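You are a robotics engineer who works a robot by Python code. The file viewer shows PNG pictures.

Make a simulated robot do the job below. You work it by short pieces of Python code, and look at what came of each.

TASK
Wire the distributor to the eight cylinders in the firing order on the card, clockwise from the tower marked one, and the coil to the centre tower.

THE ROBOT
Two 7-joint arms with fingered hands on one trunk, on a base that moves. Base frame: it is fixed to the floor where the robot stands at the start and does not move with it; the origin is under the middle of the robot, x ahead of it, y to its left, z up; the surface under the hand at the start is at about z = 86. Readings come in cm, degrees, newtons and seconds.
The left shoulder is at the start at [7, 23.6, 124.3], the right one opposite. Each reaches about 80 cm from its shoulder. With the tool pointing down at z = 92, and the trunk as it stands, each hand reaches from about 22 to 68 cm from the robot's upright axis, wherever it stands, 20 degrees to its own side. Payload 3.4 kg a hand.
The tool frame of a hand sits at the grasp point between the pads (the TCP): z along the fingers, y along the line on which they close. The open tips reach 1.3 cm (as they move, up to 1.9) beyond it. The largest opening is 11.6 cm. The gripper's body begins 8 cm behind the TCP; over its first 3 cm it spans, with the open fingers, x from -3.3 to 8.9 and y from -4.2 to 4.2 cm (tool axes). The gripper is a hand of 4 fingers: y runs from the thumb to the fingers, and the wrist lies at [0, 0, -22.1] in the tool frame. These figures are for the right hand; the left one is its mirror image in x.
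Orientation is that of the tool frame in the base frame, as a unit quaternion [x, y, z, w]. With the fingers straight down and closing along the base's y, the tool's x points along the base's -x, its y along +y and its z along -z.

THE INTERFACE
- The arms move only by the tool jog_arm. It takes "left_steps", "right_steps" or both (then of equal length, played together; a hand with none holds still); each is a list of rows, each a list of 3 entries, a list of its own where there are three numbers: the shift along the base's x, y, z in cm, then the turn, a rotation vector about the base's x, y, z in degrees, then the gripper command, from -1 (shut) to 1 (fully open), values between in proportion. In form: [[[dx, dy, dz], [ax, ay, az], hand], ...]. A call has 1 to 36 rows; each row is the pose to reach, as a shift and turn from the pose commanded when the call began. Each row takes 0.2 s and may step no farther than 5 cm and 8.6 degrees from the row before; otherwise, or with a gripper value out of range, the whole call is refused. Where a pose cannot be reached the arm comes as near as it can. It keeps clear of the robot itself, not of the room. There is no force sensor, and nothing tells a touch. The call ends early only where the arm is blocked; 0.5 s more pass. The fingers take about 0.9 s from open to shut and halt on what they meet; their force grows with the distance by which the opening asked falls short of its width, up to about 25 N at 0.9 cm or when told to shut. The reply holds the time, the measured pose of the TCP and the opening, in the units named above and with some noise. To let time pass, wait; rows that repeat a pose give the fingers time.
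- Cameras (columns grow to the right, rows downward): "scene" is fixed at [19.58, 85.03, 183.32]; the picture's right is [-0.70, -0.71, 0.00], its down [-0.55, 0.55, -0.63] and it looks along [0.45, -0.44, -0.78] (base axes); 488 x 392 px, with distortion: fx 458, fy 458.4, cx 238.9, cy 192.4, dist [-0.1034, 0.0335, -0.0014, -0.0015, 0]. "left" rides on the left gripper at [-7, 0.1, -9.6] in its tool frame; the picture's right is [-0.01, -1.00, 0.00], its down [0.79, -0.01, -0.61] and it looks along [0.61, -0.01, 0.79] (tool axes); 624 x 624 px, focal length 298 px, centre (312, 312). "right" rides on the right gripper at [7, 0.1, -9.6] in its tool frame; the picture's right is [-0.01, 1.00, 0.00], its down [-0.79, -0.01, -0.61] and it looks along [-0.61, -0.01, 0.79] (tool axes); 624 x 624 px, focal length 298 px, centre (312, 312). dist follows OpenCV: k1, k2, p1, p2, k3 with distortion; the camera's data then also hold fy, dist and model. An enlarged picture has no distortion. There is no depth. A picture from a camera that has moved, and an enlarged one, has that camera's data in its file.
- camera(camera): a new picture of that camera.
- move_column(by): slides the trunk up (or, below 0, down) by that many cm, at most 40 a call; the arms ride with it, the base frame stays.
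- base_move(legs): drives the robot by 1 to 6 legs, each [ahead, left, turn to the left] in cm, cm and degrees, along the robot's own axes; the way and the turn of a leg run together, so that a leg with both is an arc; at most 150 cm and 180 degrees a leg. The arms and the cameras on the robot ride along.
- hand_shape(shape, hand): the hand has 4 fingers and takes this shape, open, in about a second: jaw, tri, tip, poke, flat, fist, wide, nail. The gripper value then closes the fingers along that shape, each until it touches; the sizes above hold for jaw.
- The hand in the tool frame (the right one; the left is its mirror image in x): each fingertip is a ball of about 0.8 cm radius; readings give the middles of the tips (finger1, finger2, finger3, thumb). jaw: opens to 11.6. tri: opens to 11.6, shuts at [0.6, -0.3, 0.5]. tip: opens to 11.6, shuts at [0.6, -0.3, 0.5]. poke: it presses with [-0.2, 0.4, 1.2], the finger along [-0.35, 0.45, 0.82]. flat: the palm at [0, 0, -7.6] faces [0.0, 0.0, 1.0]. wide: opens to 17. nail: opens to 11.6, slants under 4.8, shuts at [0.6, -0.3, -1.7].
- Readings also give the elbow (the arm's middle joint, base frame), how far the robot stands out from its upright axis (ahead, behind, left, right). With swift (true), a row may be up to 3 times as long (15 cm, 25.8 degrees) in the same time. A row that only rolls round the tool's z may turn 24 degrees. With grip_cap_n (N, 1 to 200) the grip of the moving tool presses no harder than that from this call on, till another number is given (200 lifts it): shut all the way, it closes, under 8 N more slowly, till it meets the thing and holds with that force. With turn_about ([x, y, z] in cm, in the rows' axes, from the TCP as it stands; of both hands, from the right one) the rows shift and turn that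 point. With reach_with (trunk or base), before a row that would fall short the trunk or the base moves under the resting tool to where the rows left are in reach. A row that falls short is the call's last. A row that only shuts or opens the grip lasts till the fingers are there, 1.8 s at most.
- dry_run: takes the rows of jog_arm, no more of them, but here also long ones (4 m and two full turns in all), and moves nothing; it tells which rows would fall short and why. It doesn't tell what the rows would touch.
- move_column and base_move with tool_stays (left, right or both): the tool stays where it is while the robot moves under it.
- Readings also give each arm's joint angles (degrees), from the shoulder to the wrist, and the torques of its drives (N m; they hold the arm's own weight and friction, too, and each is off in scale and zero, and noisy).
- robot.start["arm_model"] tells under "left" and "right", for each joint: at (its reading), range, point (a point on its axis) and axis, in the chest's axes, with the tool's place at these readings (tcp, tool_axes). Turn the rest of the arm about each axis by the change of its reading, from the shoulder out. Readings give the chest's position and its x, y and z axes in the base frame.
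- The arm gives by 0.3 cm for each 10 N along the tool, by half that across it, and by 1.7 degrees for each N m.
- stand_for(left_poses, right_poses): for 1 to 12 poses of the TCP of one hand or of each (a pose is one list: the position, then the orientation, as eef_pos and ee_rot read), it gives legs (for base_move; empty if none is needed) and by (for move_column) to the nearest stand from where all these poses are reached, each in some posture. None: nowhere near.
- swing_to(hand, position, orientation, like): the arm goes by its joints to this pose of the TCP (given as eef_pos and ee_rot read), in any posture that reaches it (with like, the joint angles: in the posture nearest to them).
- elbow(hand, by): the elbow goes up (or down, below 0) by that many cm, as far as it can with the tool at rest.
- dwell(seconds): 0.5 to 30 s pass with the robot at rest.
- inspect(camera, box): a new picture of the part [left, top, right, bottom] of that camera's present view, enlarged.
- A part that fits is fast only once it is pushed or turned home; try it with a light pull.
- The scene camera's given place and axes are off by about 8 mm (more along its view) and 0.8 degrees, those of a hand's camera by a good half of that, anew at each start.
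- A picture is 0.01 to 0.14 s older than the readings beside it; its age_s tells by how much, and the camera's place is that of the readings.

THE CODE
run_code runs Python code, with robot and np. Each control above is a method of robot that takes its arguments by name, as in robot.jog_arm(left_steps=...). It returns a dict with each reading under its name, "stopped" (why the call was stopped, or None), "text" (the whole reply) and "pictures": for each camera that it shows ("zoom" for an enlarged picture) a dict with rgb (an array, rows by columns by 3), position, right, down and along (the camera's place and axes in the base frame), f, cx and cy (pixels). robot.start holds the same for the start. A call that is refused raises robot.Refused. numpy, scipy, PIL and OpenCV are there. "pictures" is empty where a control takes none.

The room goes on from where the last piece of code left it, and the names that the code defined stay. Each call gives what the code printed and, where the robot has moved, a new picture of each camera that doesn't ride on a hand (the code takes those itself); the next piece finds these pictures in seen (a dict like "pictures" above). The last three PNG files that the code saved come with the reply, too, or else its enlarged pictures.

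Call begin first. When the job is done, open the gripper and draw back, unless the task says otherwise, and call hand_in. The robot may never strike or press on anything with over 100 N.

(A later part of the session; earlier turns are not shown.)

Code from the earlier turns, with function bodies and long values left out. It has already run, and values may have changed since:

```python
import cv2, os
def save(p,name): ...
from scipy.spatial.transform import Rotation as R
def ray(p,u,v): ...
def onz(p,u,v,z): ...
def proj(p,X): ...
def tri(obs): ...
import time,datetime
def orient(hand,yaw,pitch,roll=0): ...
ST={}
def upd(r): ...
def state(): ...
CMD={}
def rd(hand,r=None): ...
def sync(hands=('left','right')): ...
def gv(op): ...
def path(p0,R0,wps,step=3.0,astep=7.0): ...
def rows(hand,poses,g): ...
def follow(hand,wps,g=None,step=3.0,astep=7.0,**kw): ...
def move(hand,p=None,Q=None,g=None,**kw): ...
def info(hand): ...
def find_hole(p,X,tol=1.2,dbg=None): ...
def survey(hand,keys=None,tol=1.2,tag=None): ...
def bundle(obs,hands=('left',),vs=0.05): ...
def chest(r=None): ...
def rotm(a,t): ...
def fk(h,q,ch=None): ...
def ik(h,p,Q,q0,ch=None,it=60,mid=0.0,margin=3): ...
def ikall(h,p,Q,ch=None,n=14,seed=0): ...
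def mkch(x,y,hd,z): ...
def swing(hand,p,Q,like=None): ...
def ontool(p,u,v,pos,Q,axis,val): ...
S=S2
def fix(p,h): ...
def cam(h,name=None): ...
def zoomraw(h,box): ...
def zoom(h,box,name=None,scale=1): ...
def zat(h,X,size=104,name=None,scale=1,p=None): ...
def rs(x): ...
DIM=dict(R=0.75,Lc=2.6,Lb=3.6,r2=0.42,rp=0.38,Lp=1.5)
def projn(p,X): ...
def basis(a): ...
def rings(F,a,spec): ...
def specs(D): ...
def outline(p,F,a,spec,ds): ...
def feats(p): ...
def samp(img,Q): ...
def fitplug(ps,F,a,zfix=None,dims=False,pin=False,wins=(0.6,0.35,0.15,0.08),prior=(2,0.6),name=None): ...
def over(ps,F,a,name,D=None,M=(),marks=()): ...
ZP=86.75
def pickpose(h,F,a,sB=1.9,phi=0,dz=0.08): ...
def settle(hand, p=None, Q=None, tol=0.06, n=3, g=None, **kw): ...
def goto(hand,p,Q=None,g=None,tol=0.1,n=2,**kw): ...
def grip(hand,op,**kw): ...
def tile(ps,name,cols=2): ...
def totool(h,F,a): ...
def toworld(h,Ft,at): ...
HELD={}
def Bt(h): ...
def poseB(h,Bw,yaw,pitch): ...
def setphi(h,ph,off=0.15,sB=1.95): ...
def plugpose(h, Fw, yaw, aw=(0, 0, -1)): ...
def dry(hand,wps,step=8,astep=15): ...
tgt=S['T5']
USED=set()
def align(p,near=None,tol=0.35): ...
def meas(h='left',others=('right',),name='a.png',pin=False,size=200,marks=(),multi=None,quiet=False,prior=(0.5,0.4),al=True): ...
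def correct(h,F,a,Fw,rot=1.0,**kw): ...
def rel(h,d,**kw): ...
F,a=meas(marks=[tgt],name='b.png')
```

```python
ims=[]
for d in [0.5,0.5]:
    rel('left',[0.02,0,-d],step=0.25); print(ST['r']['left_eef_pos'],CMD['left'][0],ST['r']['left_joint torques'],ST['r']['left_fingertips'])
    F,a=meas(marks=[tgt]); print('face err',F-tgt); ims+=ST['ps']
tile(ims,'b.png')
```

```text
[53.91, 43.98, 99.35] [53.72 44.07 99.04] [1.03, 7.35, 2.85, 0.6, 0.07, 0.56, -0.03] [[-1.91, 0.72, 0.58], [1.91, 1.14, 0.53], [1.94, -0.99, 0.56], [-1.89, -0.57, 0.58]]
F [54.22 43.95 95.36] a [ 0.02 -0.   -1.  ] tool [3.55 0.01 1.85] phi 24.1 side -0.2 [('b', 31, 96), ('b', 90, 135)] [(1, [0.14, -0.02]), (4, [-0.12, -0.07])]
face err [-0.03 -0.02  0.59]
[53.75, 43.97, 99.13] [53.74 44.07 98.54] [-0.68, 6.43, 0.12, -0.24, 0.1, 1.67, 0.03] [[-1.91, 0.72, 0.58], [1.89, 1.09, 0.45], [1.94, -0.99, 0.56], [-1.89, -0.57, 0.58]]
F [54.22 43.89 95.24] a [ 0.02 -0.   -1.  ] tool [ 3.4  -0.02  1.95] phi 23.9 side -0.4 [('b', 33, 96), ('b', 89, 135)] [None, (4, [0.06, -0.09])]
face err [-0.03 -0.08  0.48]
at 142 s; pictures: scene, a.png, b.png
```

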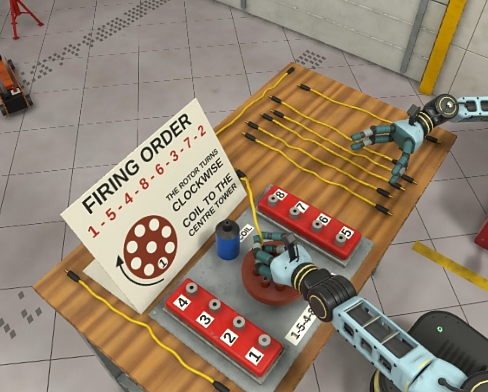

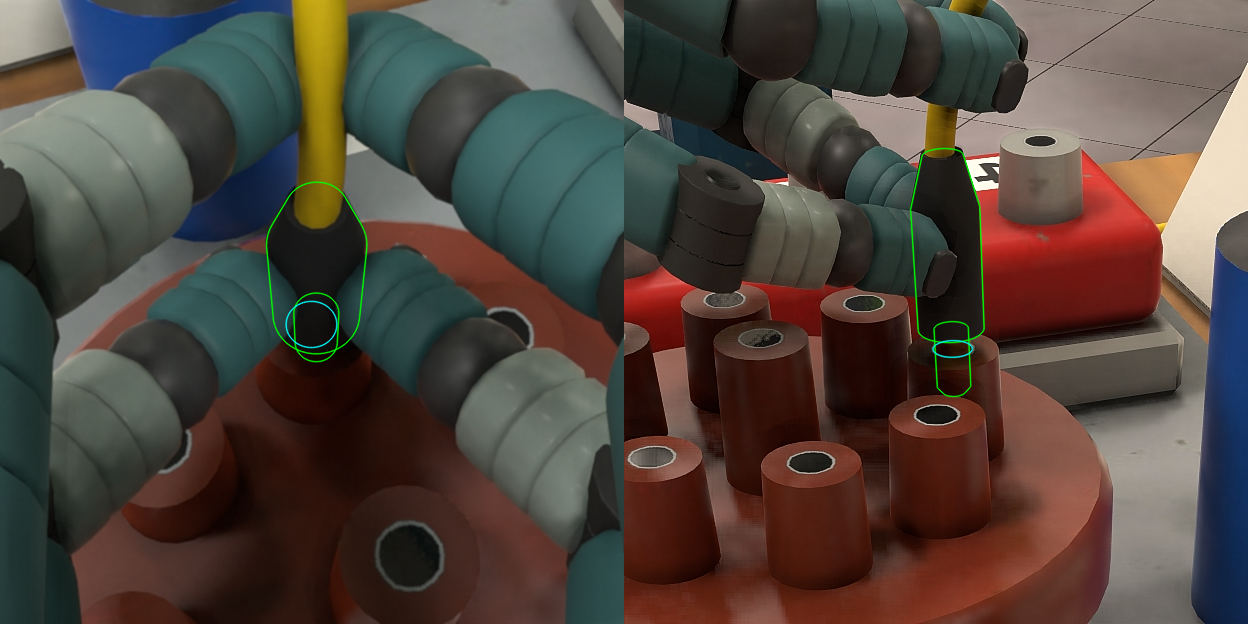

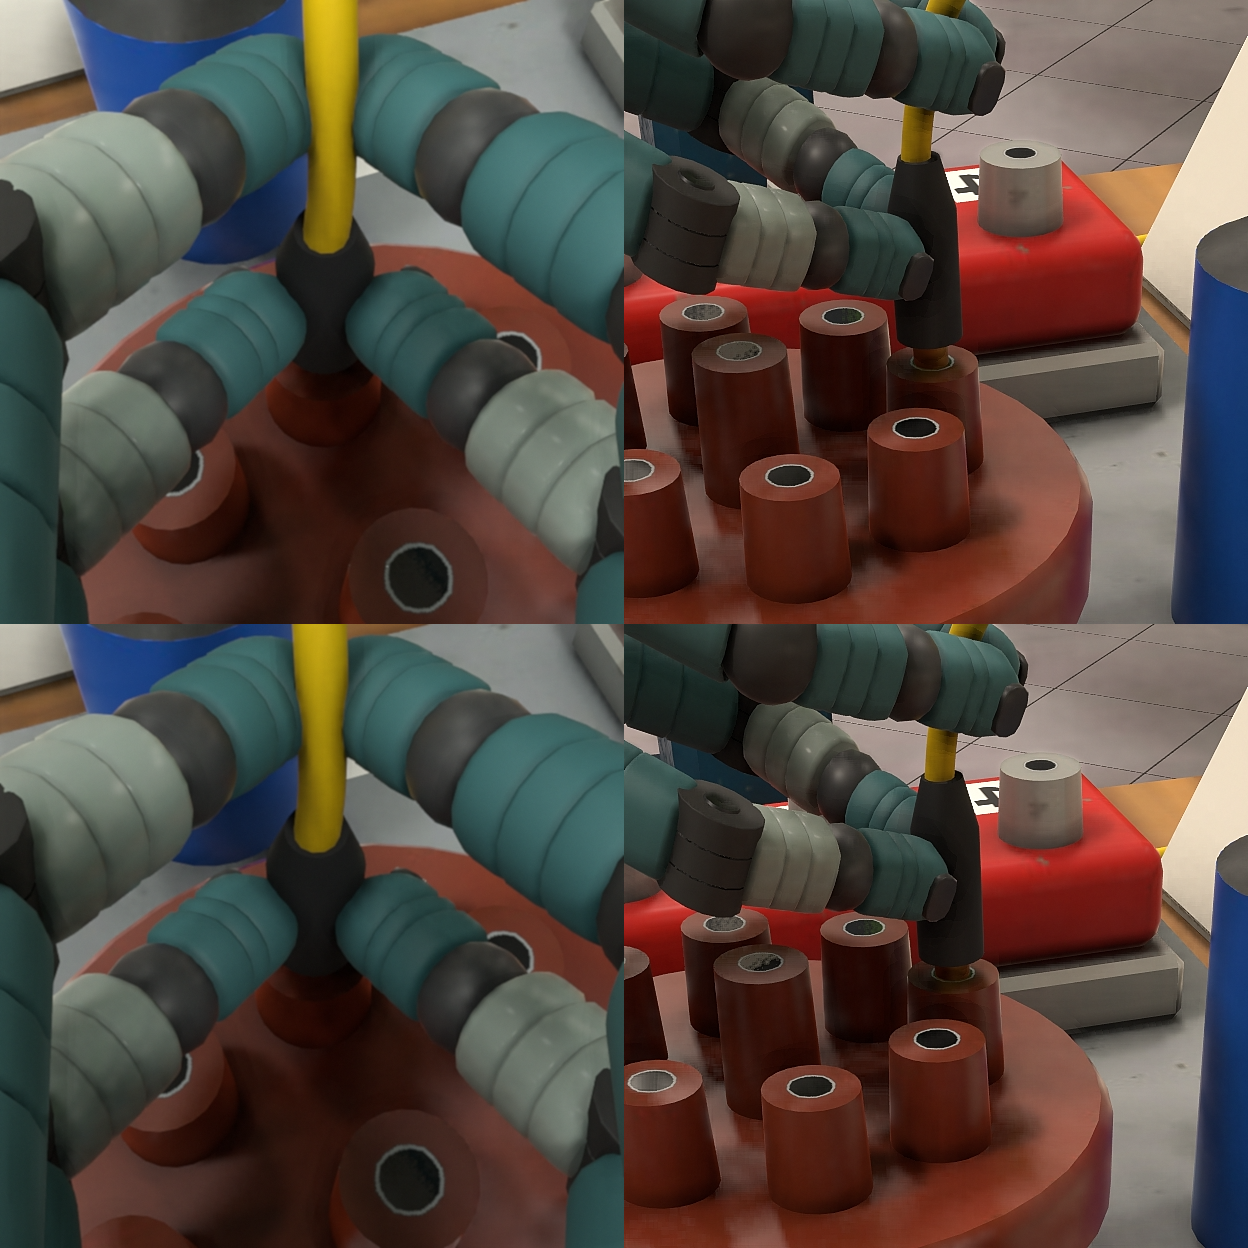

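```python
def tq(h): return np.array(ST['r'][h+'_joint torques'],float)
def force(h,t0,X):
    P,T,pts,axs=fk(h,ST['r'][h+'_joint angles'])
    J=np.cross(axs,(np.array(X)-pts)/100); w=1/np.array([1.5,1.5,1.0,0.7,0.12,0.12,0.12])
    A=np.vstack([J*w[:,None],np.diag([0.15,0.15,0.01])]); b=np.concatenate([(tq(h)-t0)*w,np.zeros(3)])
    return np.linalg.lstsq(A,b,rcond=None)[0]
t0=np.array([2.9,6.63,3.43,0.68,-0.05,0.07,0.01])
print(force('left',t0,tgt))
ims=[]
for d in [0.3,0.3]:
    rel('left',[0.0,0,-d],step=0.15); print(ST['r']['left_eef_pos'],CMD['left'][0],force('left',t0,tgt),ST['r']['left_fingertips'])
    F,a=meas(marks=[tgt]); print('face err',F-tgt); ims+=ST['ps']
    if F[2]-tgt[2]<0.1: break
tile(ims,'b.png')
```

```text
[-1.34 -0.51 -6.85]
[53.78, 44.0, 99.06] [53.74 44.07 98.24] [-0.75  0.14 -9.55] [[-1.91, 0.72, 0.58], [1.96, 1.17, 0.39], [1.94, -0.99, 0.56], [-1.89, -0.57, 0.58]]
F [54.22 43.97 95.15] a [ 0.03  0.03 -1.  ] tool [3.43 0.02 1.92] phi 23.9 side 1.4 [('b', 34, 96), ('b', 87, 134)] [(1, [0.05, 0.03]), (2, [0.06, -0.09])]
face err [-0.03  0.    0.39]
[53.73, 43.99, 98.67] [53.74 44.07 97.94] [-0.81 -0.54 -8.12] [[-1.91, 0.72, 0.58], [1.85, 1.23, 0.5], [1.95, -0.99, 0.4], [-1.89, -0.57, 0.58]]
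F [54.26 43.98 94.75] a [-0.    0.02 -1.  ] tool [3.42 0.06 2.  ] phi 22.5 side 0.6 [('b', 36, 98), ('b', 83, 134)] [(1, [-0.07, -0.03]), (2, [0.06, -0.09])]
face err [ 0.01  0.01 -0.02]
at 144 s; pictures: scene, a.png, b.png
```

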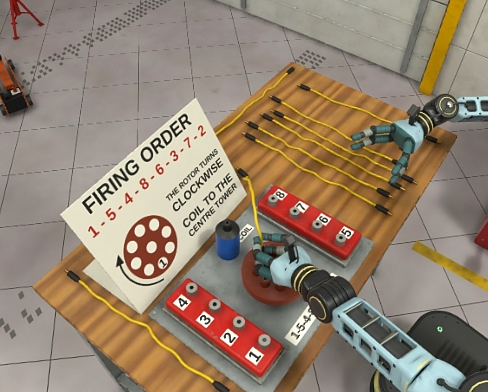

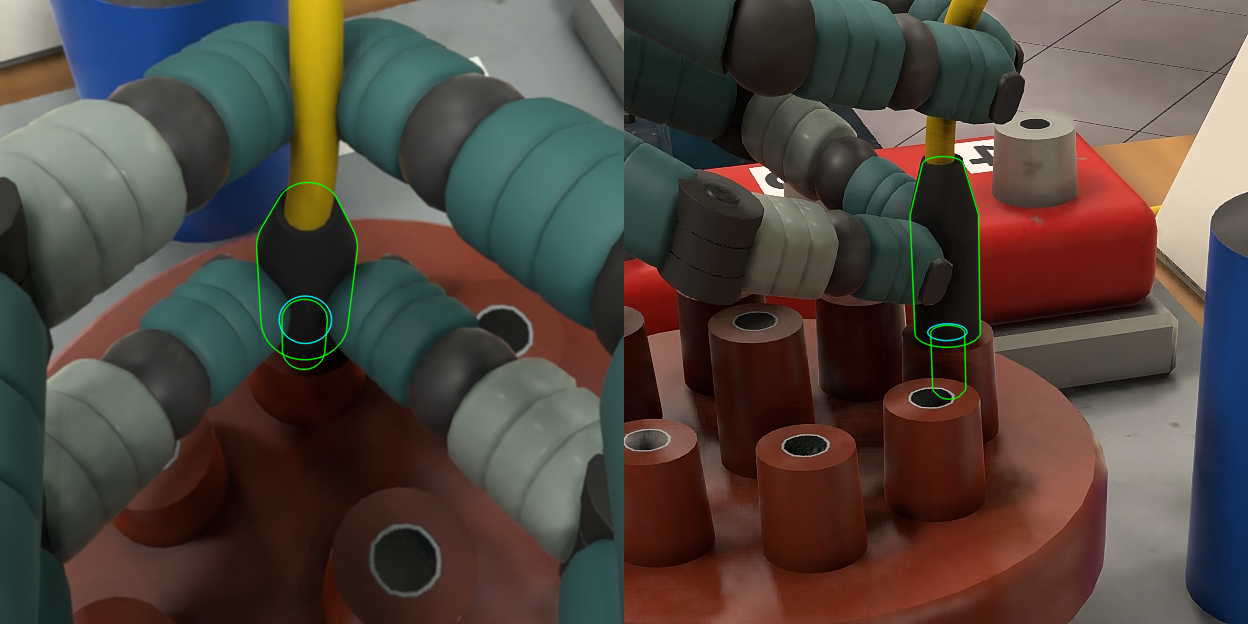

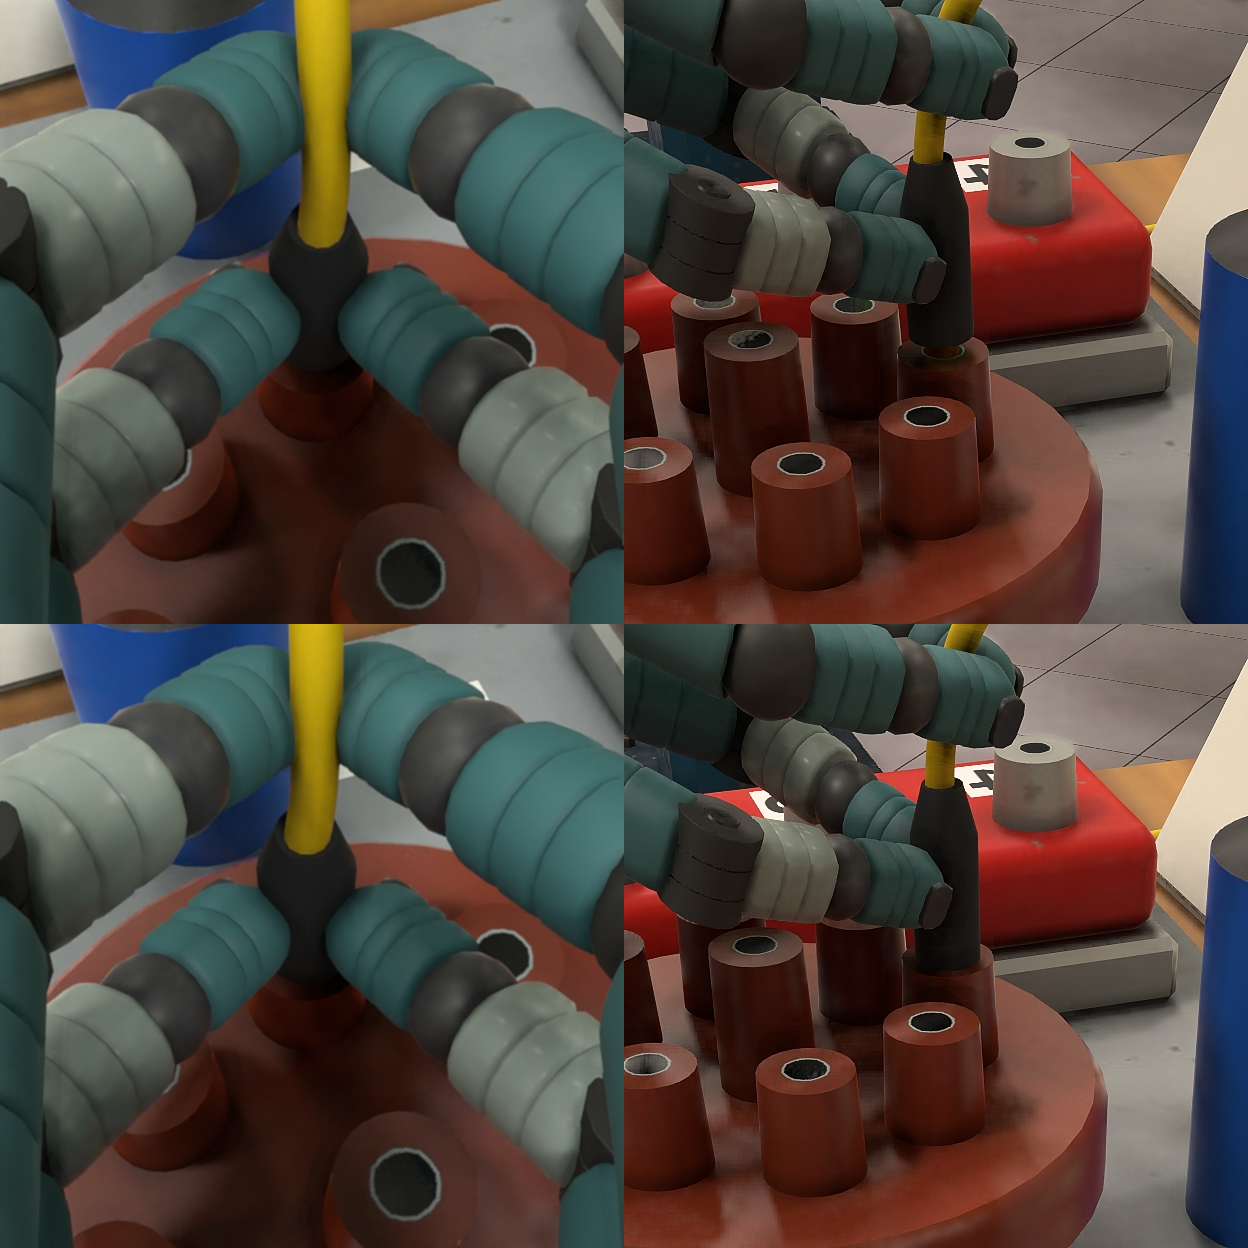

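```python
rel('left',[0,0,0.95],step=0.3); print(ST['r']['left_eef_pos'],CMD['left'][0],force('left',t0,tgt))
F,a=meas(marks=[tgt]); print('face err',F-tgt)
rel('left',[0,0,-0.35],step=0.3); print(force('left',t0,tgt))
grip('left',2.0); USED.add('T5')
p,Q=CMD['left']; d=Q.apply([0,0,-1]); d[2]=0; d/=np.linalg.norm(d)
follow('left',[(p+3*d+[0,0,0.5],Q),(p+7*d+[0,0,4],Q)],step=1); info('left')
upd(robot.dwell(seconds=1))
tile([zat('right',[60,35,98],300),zat('scene',[62,35,98],200),cam('left'),zat('right',tgt+[0,0,2])],'b.png')
```

```text
[53.86, 44.0, 98.86] [53.74 44.07 98.89] [-2.29  0.57  6.85]
F [54.25 43.93 94.75] a [-0.   -0.01 -1.  ] tool [ 3.62 -0.    2.  ] phi 23.4 side -0.5 [('b', 31, 97), ('b', 84, 134)] [(1, [-0.03, -0.04]), (2, [-0.07, -0.05])]
face err [-0.   -0.03 -0.02]
[1.02 0.85 5.12]
left [46.82, 45.16, 102.61] [0.075, 0.831, -0.05, 0.549] open 2.11 J [-62.2, 58.0, 47.6, 118.7, -89.9, 15.7, -113.5] elb [-3.54, 47.96, 117.17] base [-0.0, -0.03, 0.2] chest [0.19, 0.16, 124.61]
at 150 s; pictures: scene, a.png, b.png
```

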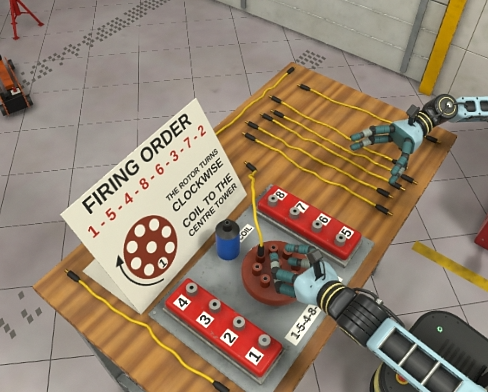

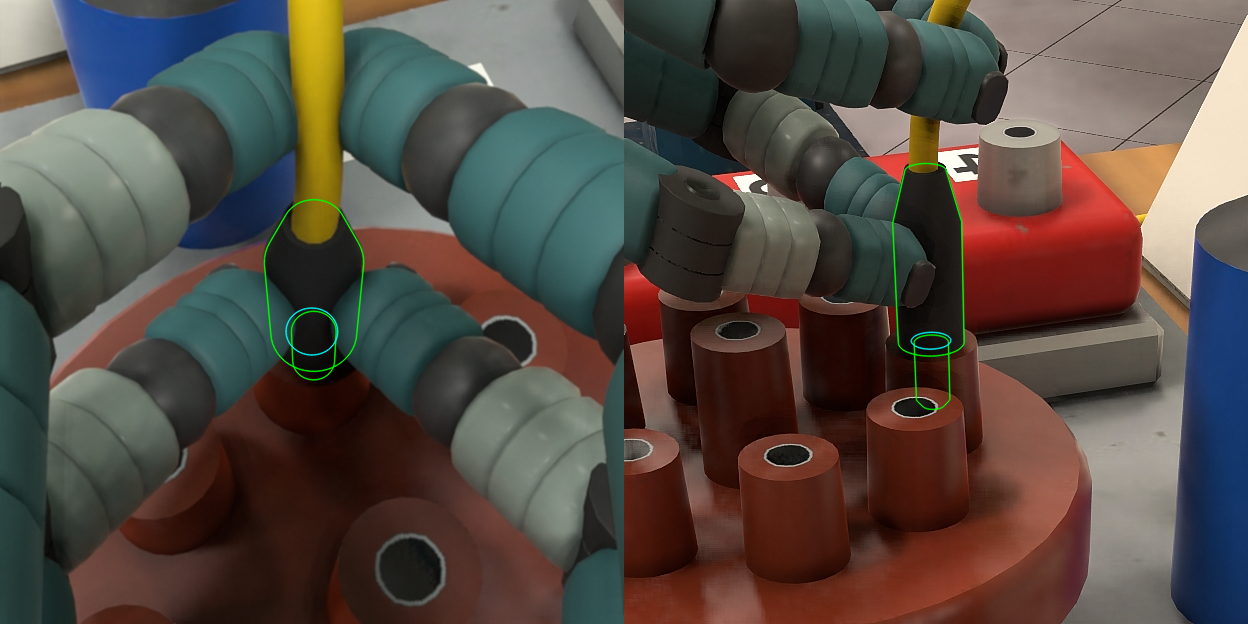

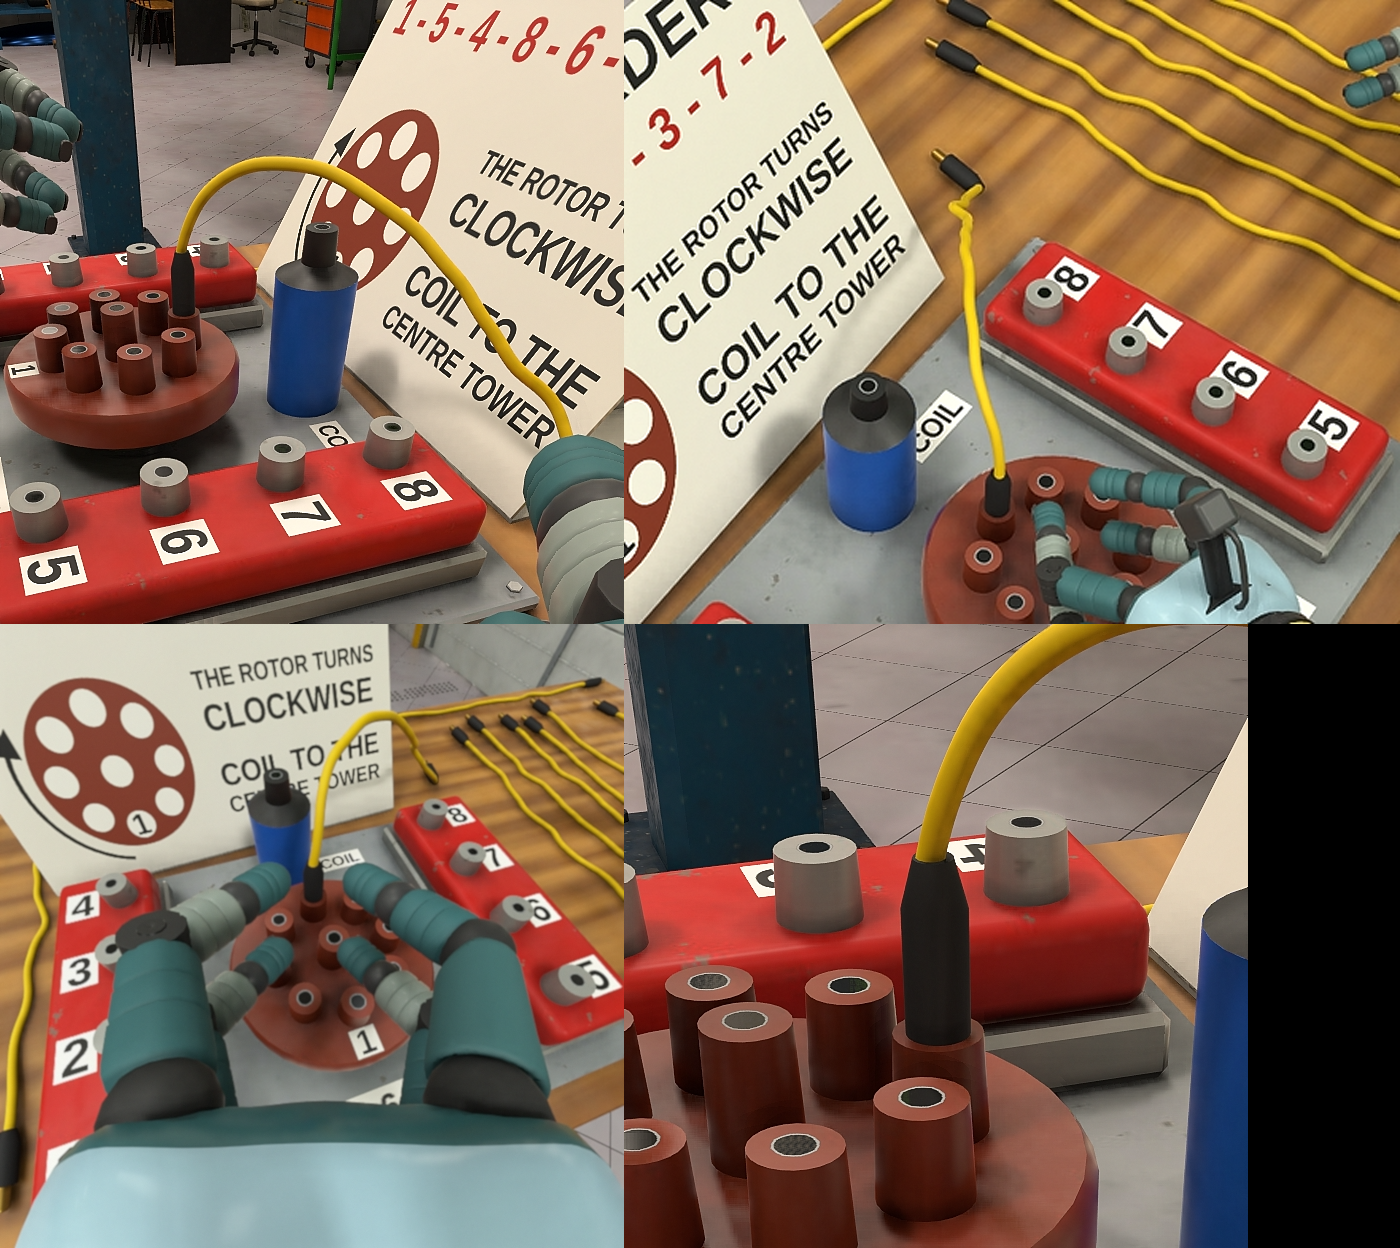

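```python
wp=[([45,-20,106],orient('right',60,15)),([32,-52,96],orient('right',40,0))]
print(dry('right',wp))
for p,y in [([32,-52,96],40),([30,-55,90],30),([25,-58,85],30)]:
    print([(int(o[0]),o[1].round().astype(int).tolist(),o[2].round().astype(int).tolist()) for o in ikall('right',np.array(p,float),orient('right',y,0),n=10)[:3]])
z=zoom('scene',[0,270,152,392],'a.png',2)
z=zoom('scene',[300,190,488,392],'b.png',2)
```

```text
right hand would fall short: row 8, 9 (row 8: joint 6, 7 at its end (1 is at the shoulder); short by 1.9 cm and 1.0 degrees; another posture of the arm reaches the last pose; with reach_with the robot looks for a place from which the rows are in reach)
[(20, [1, 89, -74, 64, -133, -94, -61], [8, -51, 121]), (15, [-50, 62, 19, 64, 3, 84, 141], [-1, -48, 115]), (14, [-18, 31, 55, 64, 121, -100, -9], [2, -40, 103])]
[(24, [-28, 71, -33, 48, 37, 91, 124], [4, -49, 114]), (18, [-1, 76, -79, 48, -123, -97, -62], [7, -49, 115]), (15, [-14, 30, 59, 48, 116, -100, -20], [3, -39, 103])]
[]
at 150 s; pictures: scene, a.png, b.png
```

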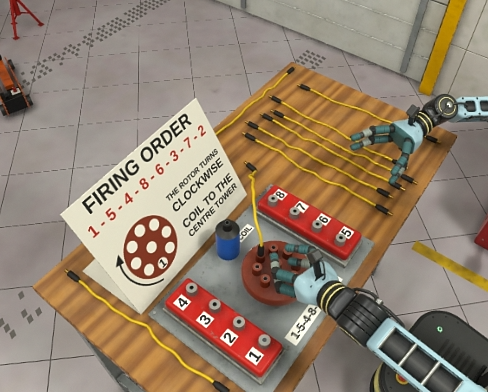

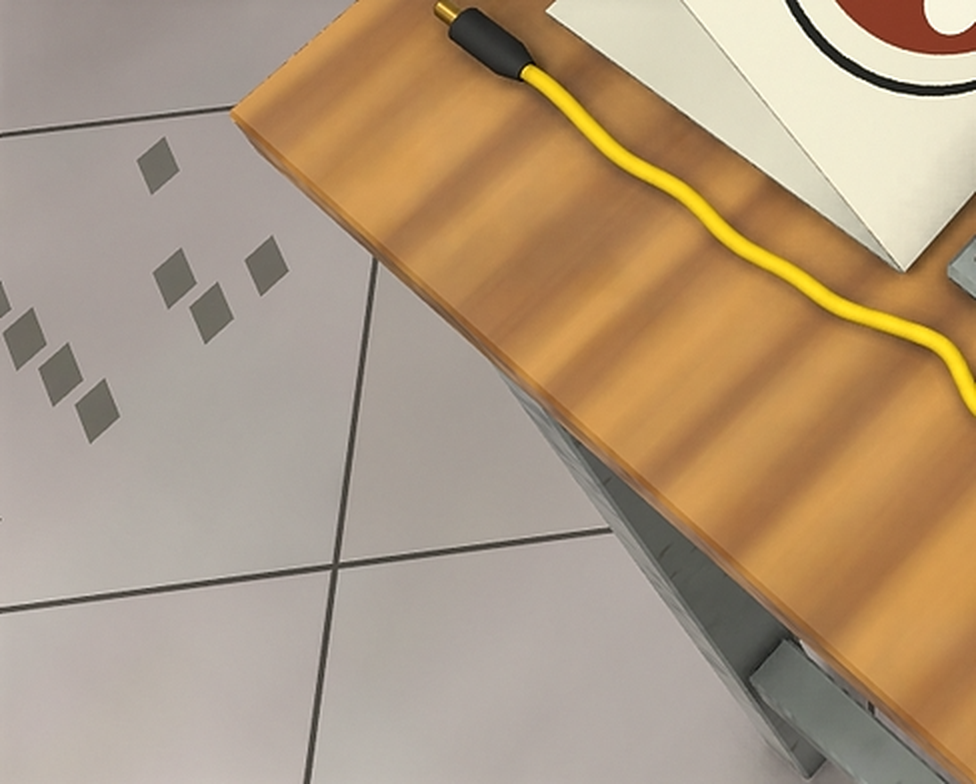

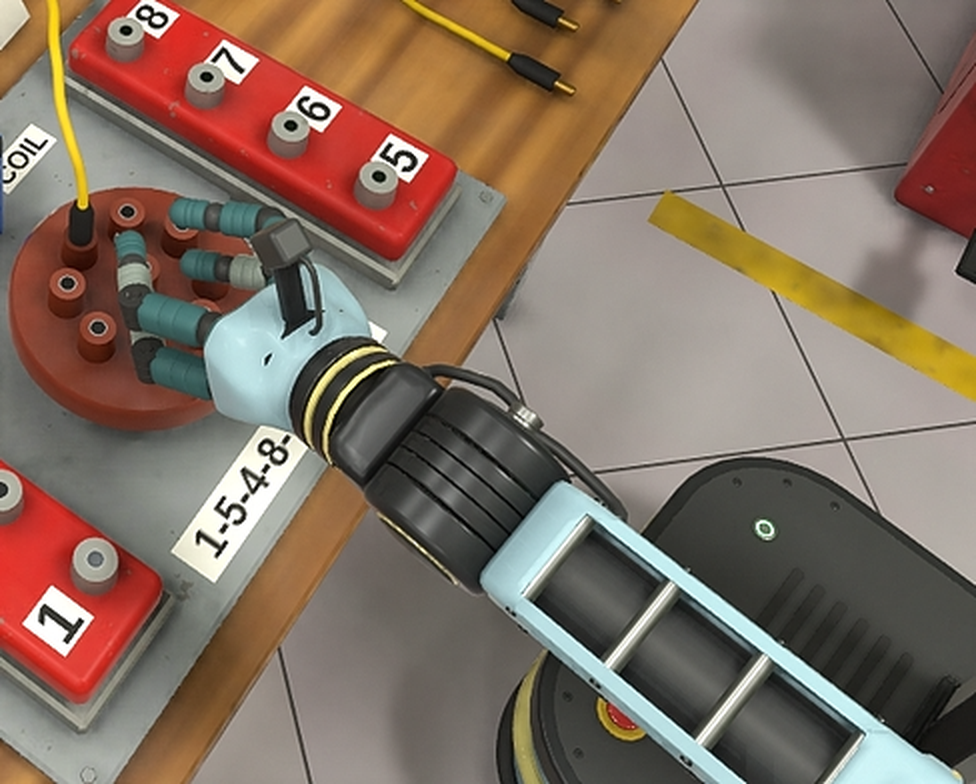

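```python
move('right',[42,-12,110],orient('right',80,25))
sol=ikall('right',np.array([30,-25,104.]),orient('right',205,80),n=12); print([(int(o[0]),o[1].round().astype(int).tolist(),o[2].round().astype(int).tolist()) for o in sol[:4]])
swing('right',[30,-25,108],orient('right',205,90))
print(dry('right',[([30,-25,86],orient('right',205,90))]))
```

```text
[(7, [-26, 126, 23, 137, -66, 71, 120], [17, -45, 139]), (7, [-30, 122, 28, 137, 111, -75, -58], [17, -46, 137])]
right [30.1, -24.99, 108.07] [-0.215, 0.977, 0.0, 0.002] open 11.61 J [65.9, 80.8, -52.6, 144.1, 98.7, -100.7, -51.9] elb [13.88, -50.36, 123.88] base [-0.0, -0.03, 0.2] chest [0.23, 0.04, 125.16]
right hand would fall short: row 1 (row 1: joint 4 at its end (1 is at the shoulder); short by 6.1 cm and 0.0 degrees; another posture of the arm reaches the last pose; with reach_with the robot looks for a place from which the rows are in reach)
at 156 s; pictures: scene
```

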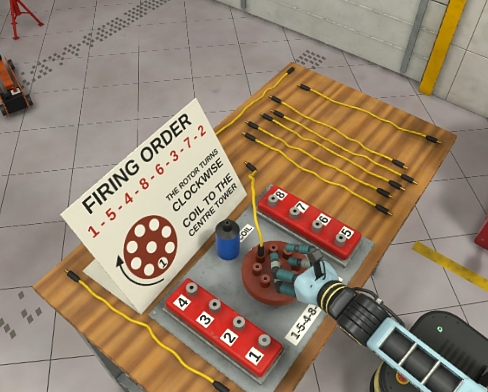

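```python
wp=[([31,-42,106],orient('right',215,90)),([31,-42,84],orient('right',215,90))]
d=dry('right',wp); print(d)
if 'every' in d:
    follow('right',wp); info('right'); pu=cam('right','a.png')
```

```text
every row is in reach
right [30.9, -42.1, 83.75] [-0.3, 0.954, 0.002, -0.001] open 11.61 J [46.1, 93.4, -84.4, 115.9, 73.7, -55.0, -97.2] elb [8.15, -51.19, 124.32] base [-0.0, -0.03, 0.2] chest [0.23, 0.11, 124.82]
at 159 s; pictures: scene, a.png
```

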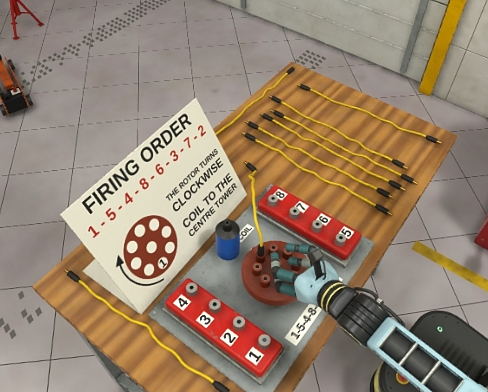

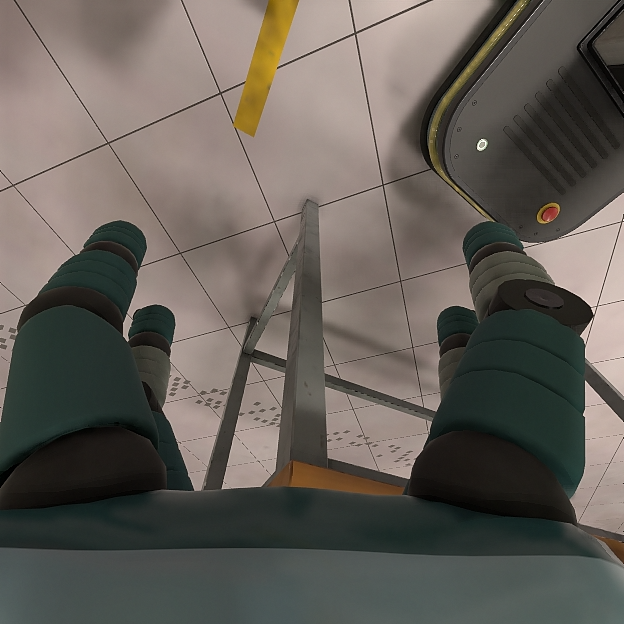

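```python
print('leg',onz(pu,310,203,0),'far leg',onz(pu,254,319,0),'corner',onz(pu,290,462,83))
for uv in [(420,140),(450,185),(495,222),(530,242),(580,225),(470,50)]: print(onz(pu,*uv,18))
follow('right',[([33,-42,112],orient('right',215,90))]); info('right')
zs=zat('scene',[76,20,87],82,'a.png',2)
zl=zat('left',[76,20,87],104,'b.png')
```

```text
leg [ 49.91 -29.86   0.  ] far leg [100.47 -22.27   0.  ] corner [ 44.84 -34.08  83.  ]
[ 20.02 -20.63  18.  ]
[22.47 -7.63 18.  ]
[21.82  9.15 18.  ]
[19.77 21.66 18.  ]
[ 9.67 27.88 18.  ]
[  4.11 -24.08  18.  ]
right [32.68, -42.0, 111.9] [-0.3, 0.954, 0.001, 0.0] open 11.61 J [66.8, 102.7, -51.1, 122.2, 103.1, -100.9, -102.5] elb [4.34, -50.54, 127.61] base [-0.0, -0.03, 0.2] chest [0.17, -0.01, 124.49]
at 162 s; pictures: scene, a.png, b.png
```

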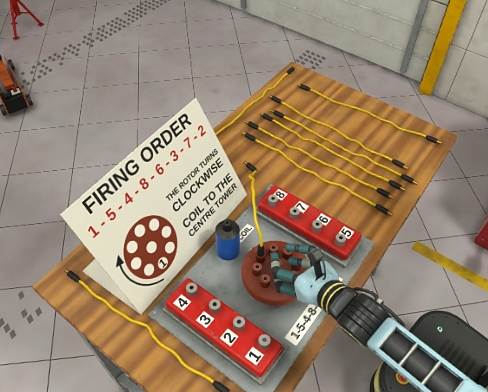

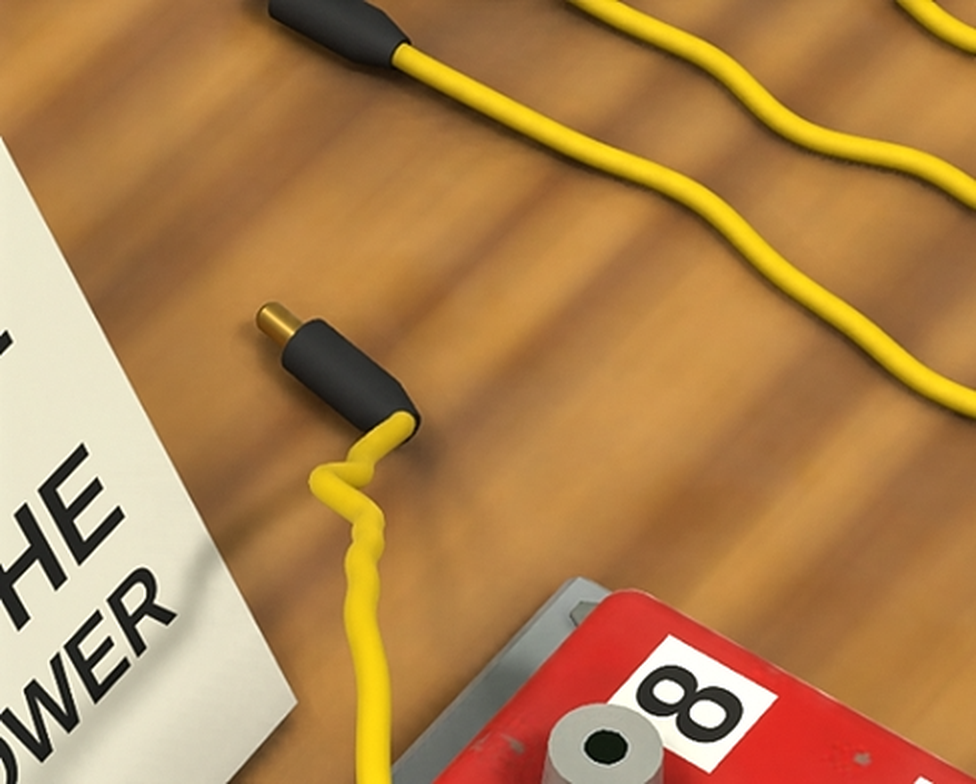

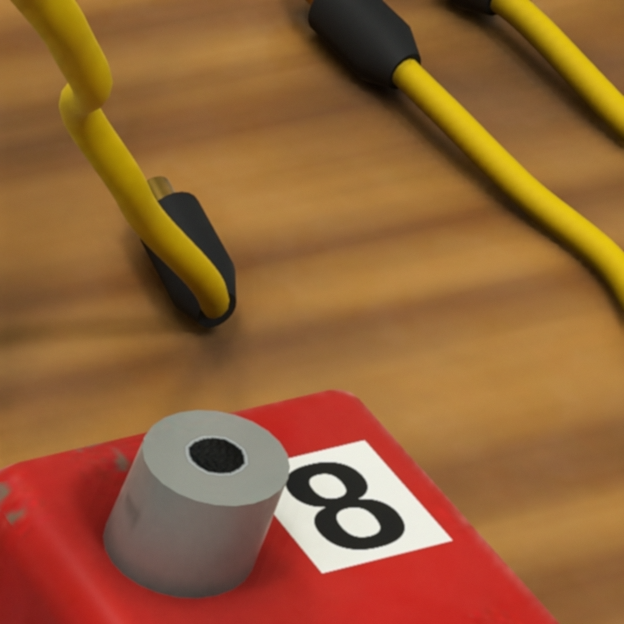

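```python
def best(h,p,Q,ch,n=6):
    o=ikall(h,np.array(p,float),Q,ch,n=n); return o[0] if o else None
keyp=[('left','pk2',[48,9.5,87.3],8,90),('left','sc2',[48,9.5,89],8,120),('left','T4',S['T4']+[-1,0,4],-20,22),('left','c4',S['c4']+[-1,0,4],-25,22),
      ('right','far2',[82,15,87.3],188,90),('right','far5',[87,3,87.3],188,90),('right','c8',S['c8']+[0,0,4],90,0),('right','c6',S['c6']+[0,0,4],90,10),('right','grab',[73,20,91],90,25)]
t=time.time()
for st in [(12,8,35,122),(16,8,25,120),(18,0,20,120),(12,0,45,120),(22,15,15,120)]:
    ch=mkch(*st); print(st)
    for h,nm,p,y,pt in keyp:
        b=best(h,p,orient(h,y,pt),ch)
        print('   ',nm,None if b is None else (int(b[0]),b[1].round().astype(int).tolist(),b[2].round().astype(int).tolist()))
print(time.time()-t)
```

```text
(12, 8, 35, 122)
    pk2 None
    sc2 None
    T4 (37, [27, 49, -39, 106, -96, 32, -123], [2, 53, 106])
    c4 (9, [87, 36, -121, 53, 16, 43, 163], [15, 56, 119])
    far2 (29, [76, 27, -88, 31, -93, 78, 121], [57, -1, 116])
    far5 None
    c8 (49, [53, 58, -87, 95, 38, 29, 116], [55, -18, 112])
    c6 (18, [12, 61, -49, 125, -105, 2, -118], [48, -24, 108])
    grab (20, [80, 63, -117, 80, 10, 33, 152], [56, -18, 118])
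(16, 8, 25, 120)
    pk2 None
    sc2 None
    T4 (20, [-13, 59, 1, 124, -93, 32, -123], [2, 53, 106])
    c4 (19, [22, 41, -4, 80, -82, 62, -153], [14, 53, 102])
    far2 (29, [79, 14, -90, 31, -93, 80, 124], [58, -3, 115])
    far5 (22, [79, 24, -88, 25, -92, 80, 108], [59, -7, 115])
    c8 (47, [62, 47, -94, 96, 41, 24, 114], [56, -19, 110])
    c6 (17, [13, 44, -48, 126, -119, 19, -112], [45, -24, 100])
    grab (21, [89, 49, -126, 84, 18, 29, 150], [58, -20, 118])
(18, 0, 20, 120)
    pk2 None
    sc2 None
    T4 (29, [-18, 37, 28, 115, -87, 60, -141], [6, 40, 99])
    c4 (10, [88, 11, 116, 64, -43, -104, -34], [38, 41, 118])
    far2 None
    far5 None
    c8 (47, [64, 24, -96, 82, 46, 20, 111], [57, -20, 108])
    c6 (31, [20, 20, -55, 112, -131, 27, -110], [45, -23, 96])
    grab (22, [40, 24, -46, 75, -85, 46, -150], [53, -23, 102])
(12, 0, 45, 120)
    pk2 (3, [66, -20, -88, 70, 65, -91, 142], [24, 29, 110])
    sc2 None
    T4 (29, [42, 31, -39, 81, -85, 49, -142], [4, 43, 103])
    c4 None
    far2 (34, [78, 35, -88, 37, -92, 79, 129], [60, -5, 115])
    far5 (34, [76, 48, -85, 36, -91, 79, 115], [61, -11, 115])
    c8 (46, [47, 61, -76, 98, 48, 22, 106], [58, -20, 110])
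    c6 (17, [-7, 38, -20, 126, -125, 23, -112], [45, -23, 98])
    grab (20, [9, 42, -4, 87, -85, 52, -152], [50, -21, 100])
(22, 15, 15, 120)
    pk2 None
    sc2 (14, [77, -9, -100, 80, -71, 85, -10], [49, 39, 114])
    T4 None
    c4 (27, [-19, 35, 31, 113, -86, 63, -145], [14, 55, 99])
    far2 (35, [80, 22, -93, 59, -94, 79, 135], [62, -7, 115])
    far5 (35, [79, 33, -91, 53, -93, 79, 117], [61, -12, 115])
    c8 (37, [61, 48, -97, 107, 36, 23, 114], [56, -19, 110])
    c6 (9, [12, 51, -56, 135, -114, 16, -119], [45, -24, 102])
    grab (19, [91, 49, -128, 94, 14, 28, 148], [58, -20, 119])
8.117383003234863
at 162 s; pictures: none, as the robot has not moved
```

```python
def stand(x,y,hd,stays=None,turn_first=True):
    bx,by,bh=ST['r']['robot x, y, heading']; d=np.array([x-bx,y-by]); legs=[]
    h=np.radians(hd if turn_first else bh); loc=[float(d[0]*np.cos(h)+d[1]*np.sin(h)),float(-d[0]*np.sin(h)+d[1]*np.cos(h)),0.0]
    tn=[[0.0,0.0,float(hd-bh)]] if abs(hd-bh)>1 else []
    tr=[loc] if np.linalg.norm(d)>0.5 else []
    legs=tn+tr if turn_first else tr+tn
    if not legs: return
    r=upd(robot.base_move(legs=legs,**({'tool_stays':stays} if stays else {}))); sync(); print('base',r['robot x, y, heading'],'L',r['left_eef_pos'],'R',r['right_eef_pos'])
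    if r.get('stopped'): print(r['text'])
move('left',[46,46,113]); info('left')
stand(16,4,20)
info('left');info('right')
for k in ['TC','c3']:
    p=align(zat('left',S[k],150),tol=1.0); print(k,p['shift'])
cam('left','a.png');
```

```text
left [46.06, 45.93, 112.95] [0.074, 0.831, -0.048, 0.548] open 2.11 J [-47.6, 51.0, 59.4, 124.3, -94.2, 42.0, -105.3] elb [-3.22, 46.43, 113.78] base [-0.0, -0.03, 0.2] chest [0.2, 0.09, 124.85]
base [15.96, 3.91, 19.6] L [44.32, 62.78, 112.96] R [61.26, -24.57, 111.88]
left [44.32, 62.78, 112.96] [-0.068, 0.832, 0.045, 0.548] open 2.11 J [-47.6, 51.0, 59.3, 124.4, -94.4, 41.9, -105.2] elb [-2.61, 46.81, 113.42] base [15.96, 3.91, 19.6] chest [16.32, 4.0, 124.85]
right [61.26, -24.57, 111.88] [-0.458, 0.889, 0.001, -0.001] open 11.61 J [72.3, 101.9, -56.4, 122.4, 102.1, -101.7, -102.2] elb [37.31, -42.3, 127.23] base [15.96, 3.91, 19.6] chest [16.32, 4.0, 124.85]
TC (3, [0.08, -0.12])
c3 (2, [0.07, -0.13])
at 166 s; pictures: scene, a.png
```

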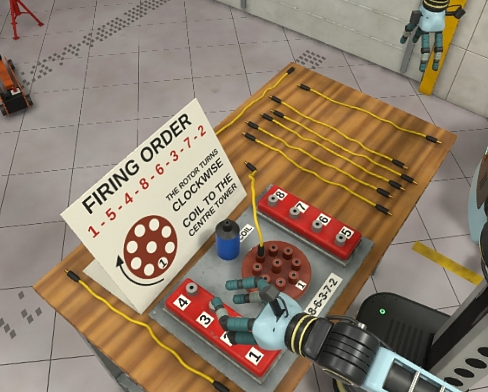

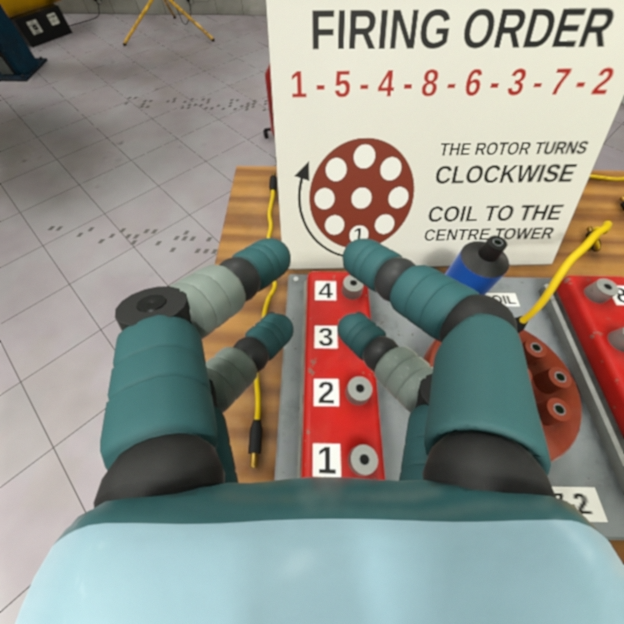

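```python
swing('right',[71,0,104],orient('right',90,25),like=[45,28,-55,85,95,-40,35])
wp=[([44,44,110],orient('left',-25,22))]
print(dry('left',wp)); follow('left',wp); info('left')
zr=zat('right',[72,23,93],200); zl=zat('left',[72,23,93],200); zs=zat('scene',[72,23,93],100)
tile([zr,zl,zs,cam('right')],'a.png')
```

```text
right [70.85, -0.05, 104.0] [0.594, 0.597, 0.38, -0.383] open 11.61 J [17.3, 62.0, -19.5, 98.4, 122.1, -59.7, 20.5] elb [44.81, -36.02, 112.44] base [15.96, 3.91, 19.6] chest [16.25, 3.99, 124.88]
every row is in reach
left [43.74, 43.84, 109.95] [0.178, 0.809, -0.121, 0.546] open 2.11 J [-46.3, 43.4, 49.0, 136.7, -72.2, 52.9, -136.2] elb [-3.38, 43.77, 110.67] base [15.96, 3.91, 19.6] chest [16.25, 3.96, 124.89]
at 171 s; pictures: scene, a.png
```

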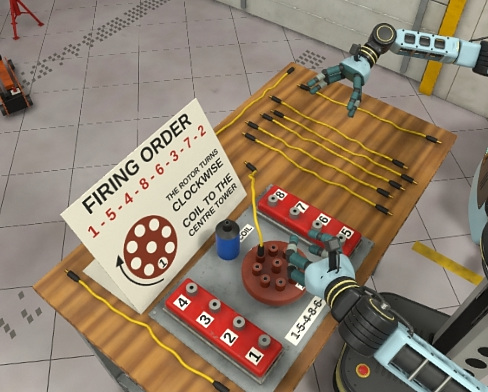

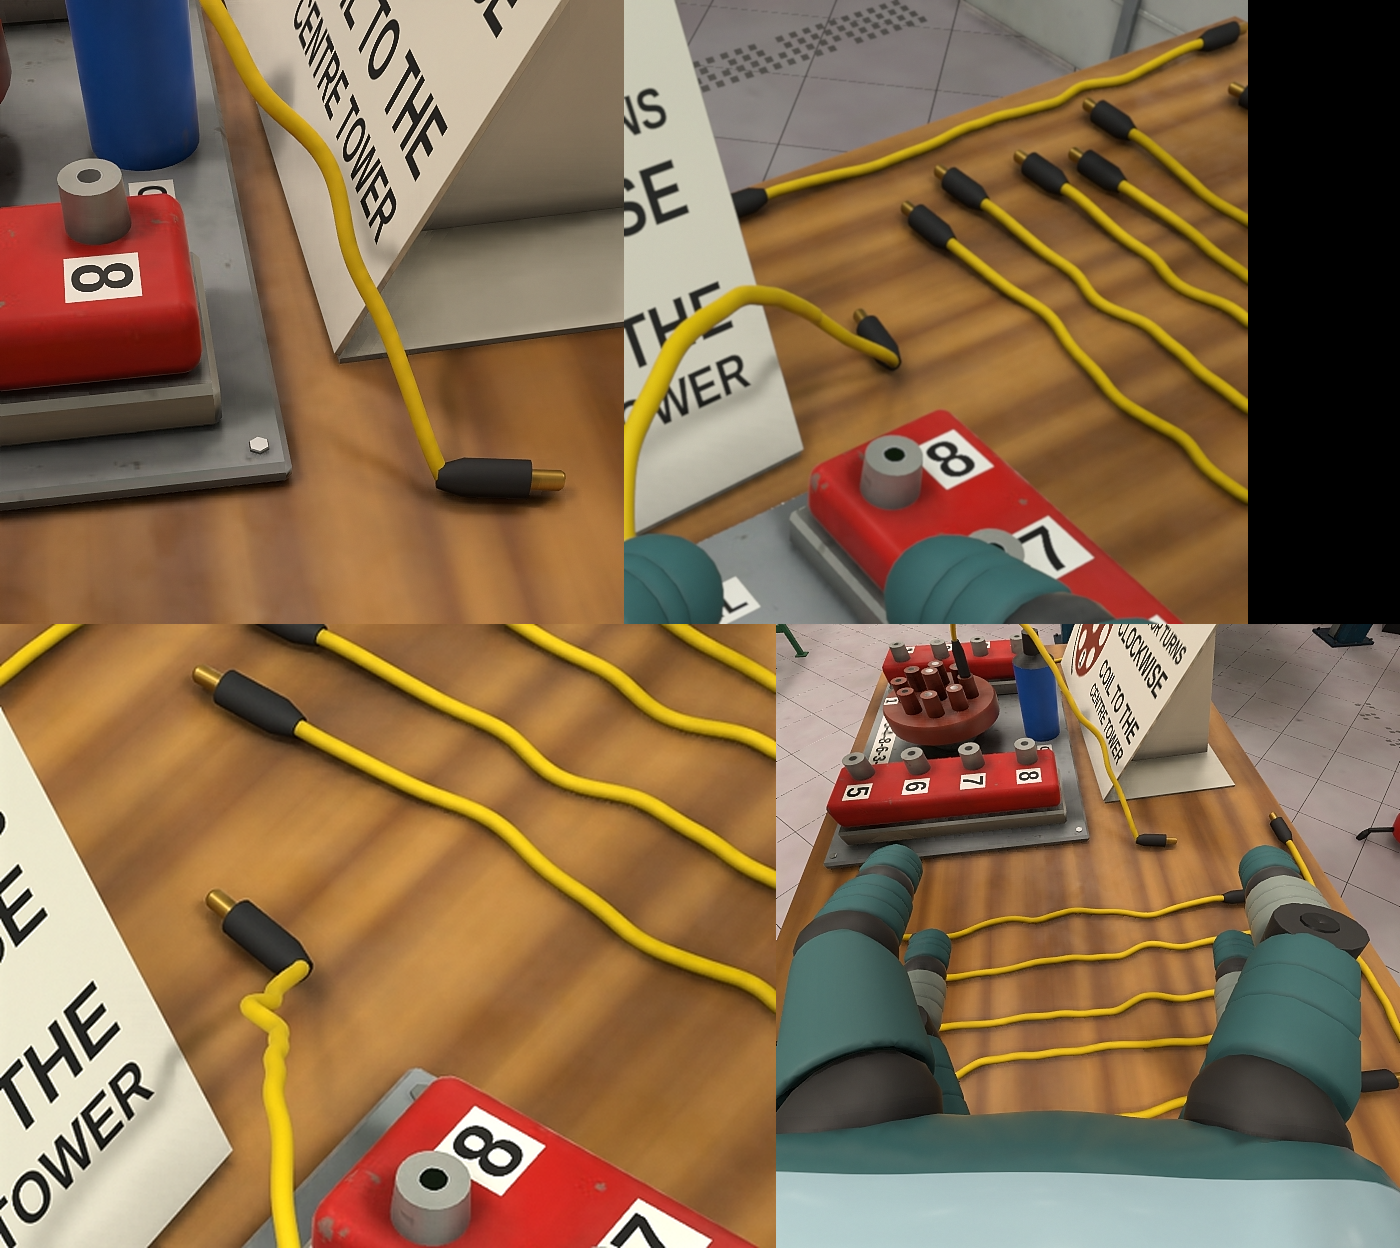

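```python
from scipy.ndimage import distance_transform_edt as edt
def ymask(p):
    if 'ydt' not in p:
        im=cv2.GaussianBlur(p['rgb'].astype(np.float32),(0,0),0.8); r,g,b=im[...,0],im[...,1],im[...,2]
        m=(g/(r+1)>0.68)&(g/(r+1)<1.0)&(b/(g+1)<0.36)&(r>60)
        m=cv2.morphologyEx(m.astype(np.uint8),cv2.MORPH_OPEN,np.ones((2,2),np.uint8))>0
        p['ym']=m; p['ydt']=cv2.GaussianBlur((edt(m)-edt(~m)).astype(np.float32),(0,0),1.0)
    return p['ydt']
def yscore(ps,X):
    s=0
    for p in ps:
        sc=p['f']/((X-p['position'])@p['along']); s=s+np.clip(samp(ymask(p),projn(p,X))/sc,-0.6,0.33)
    return s
def trace(ps,X0,d0,n,step=1.0,cone=35):
    pts=[np.array(X0,float)]; d=np.array(d0,float)/np.linalg.norm(d0)
    for i in range(n):
        e1,e2=basis(d); c=np.tan(np.radians(cone if i else 60)); g=np.linspace(-c,c,31); U,V=np.meshgrid(g,g)
        D=d+U.ravel()[:,None]*e1+V.ravel()[:,None]*e2; D/=np.linalg.norm(D,axis=1)[:,None]
        s=yscore(ps,pts[-1]+step*D)+0.5*yscore(ps,pts[-1]+1.7*step*D)-0.3*(1-D@d)
        d=D[s.argmax()]; pts.append(pts[-1]+step*d)
    return np.array(pts)
F0=onz(zr,531,479,ZP); B0=onz(zr,440,477,ZP)
F2,a2,q=fitplug([zr,zs],F0,F0-B0); print(F2,a2,q)
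Hg=F2-3.5*a2
C=trace([zr,zl,zs],Hg,[-0.3,0.5,0.8],16); print(np.c_[C,yscore([zr,zl,zs],C)])
ims=[]
for p in [zr,zl,zs]:
    im=p['rgb'].copy()
    for u,v in projn(p,C): cv2.circle(im,(int(u),int(v)),2,(255,0,255),-1)
    ims.append(im)
tile(ims,'a.png')
```

```text
[80.57 21.71 86.64] [ 1.   -0.04 -0.01] [('b', 119, 123), ('b', 91, 115)]
[[77.08 21.84 86.66  0.38]
 [76.71 22.41 87.39  0.74]
 [76.35 23.09 88.03  0.82]
 [75.98 23.77 88.66  0.87]
 [75.57 24.43 89.29  0.9 ]
 [75.16 25.06 89.95  0.91]
 [74.71 25.7  90.58  0.92]
 [74.26 26.33 91.2   0.9 ]
 [73.77 26.92 91.85  0.9 ]
 [73.37 27.55 92.51  0.9 ]
 [73.1  28.21 93.22  0.89]
 [72.75 28.82 93.92  0.73]
 [72.28 29.37 94.61  0.82]
 [71.62 29.81 95.23  0.85]
 [70.83 30.15 95.74  0.85]
 [70.11 30.52 96.33  0.83]
 [69.52 31.01 96.97  0.85]]
at 171 s; pictures: a.png
```

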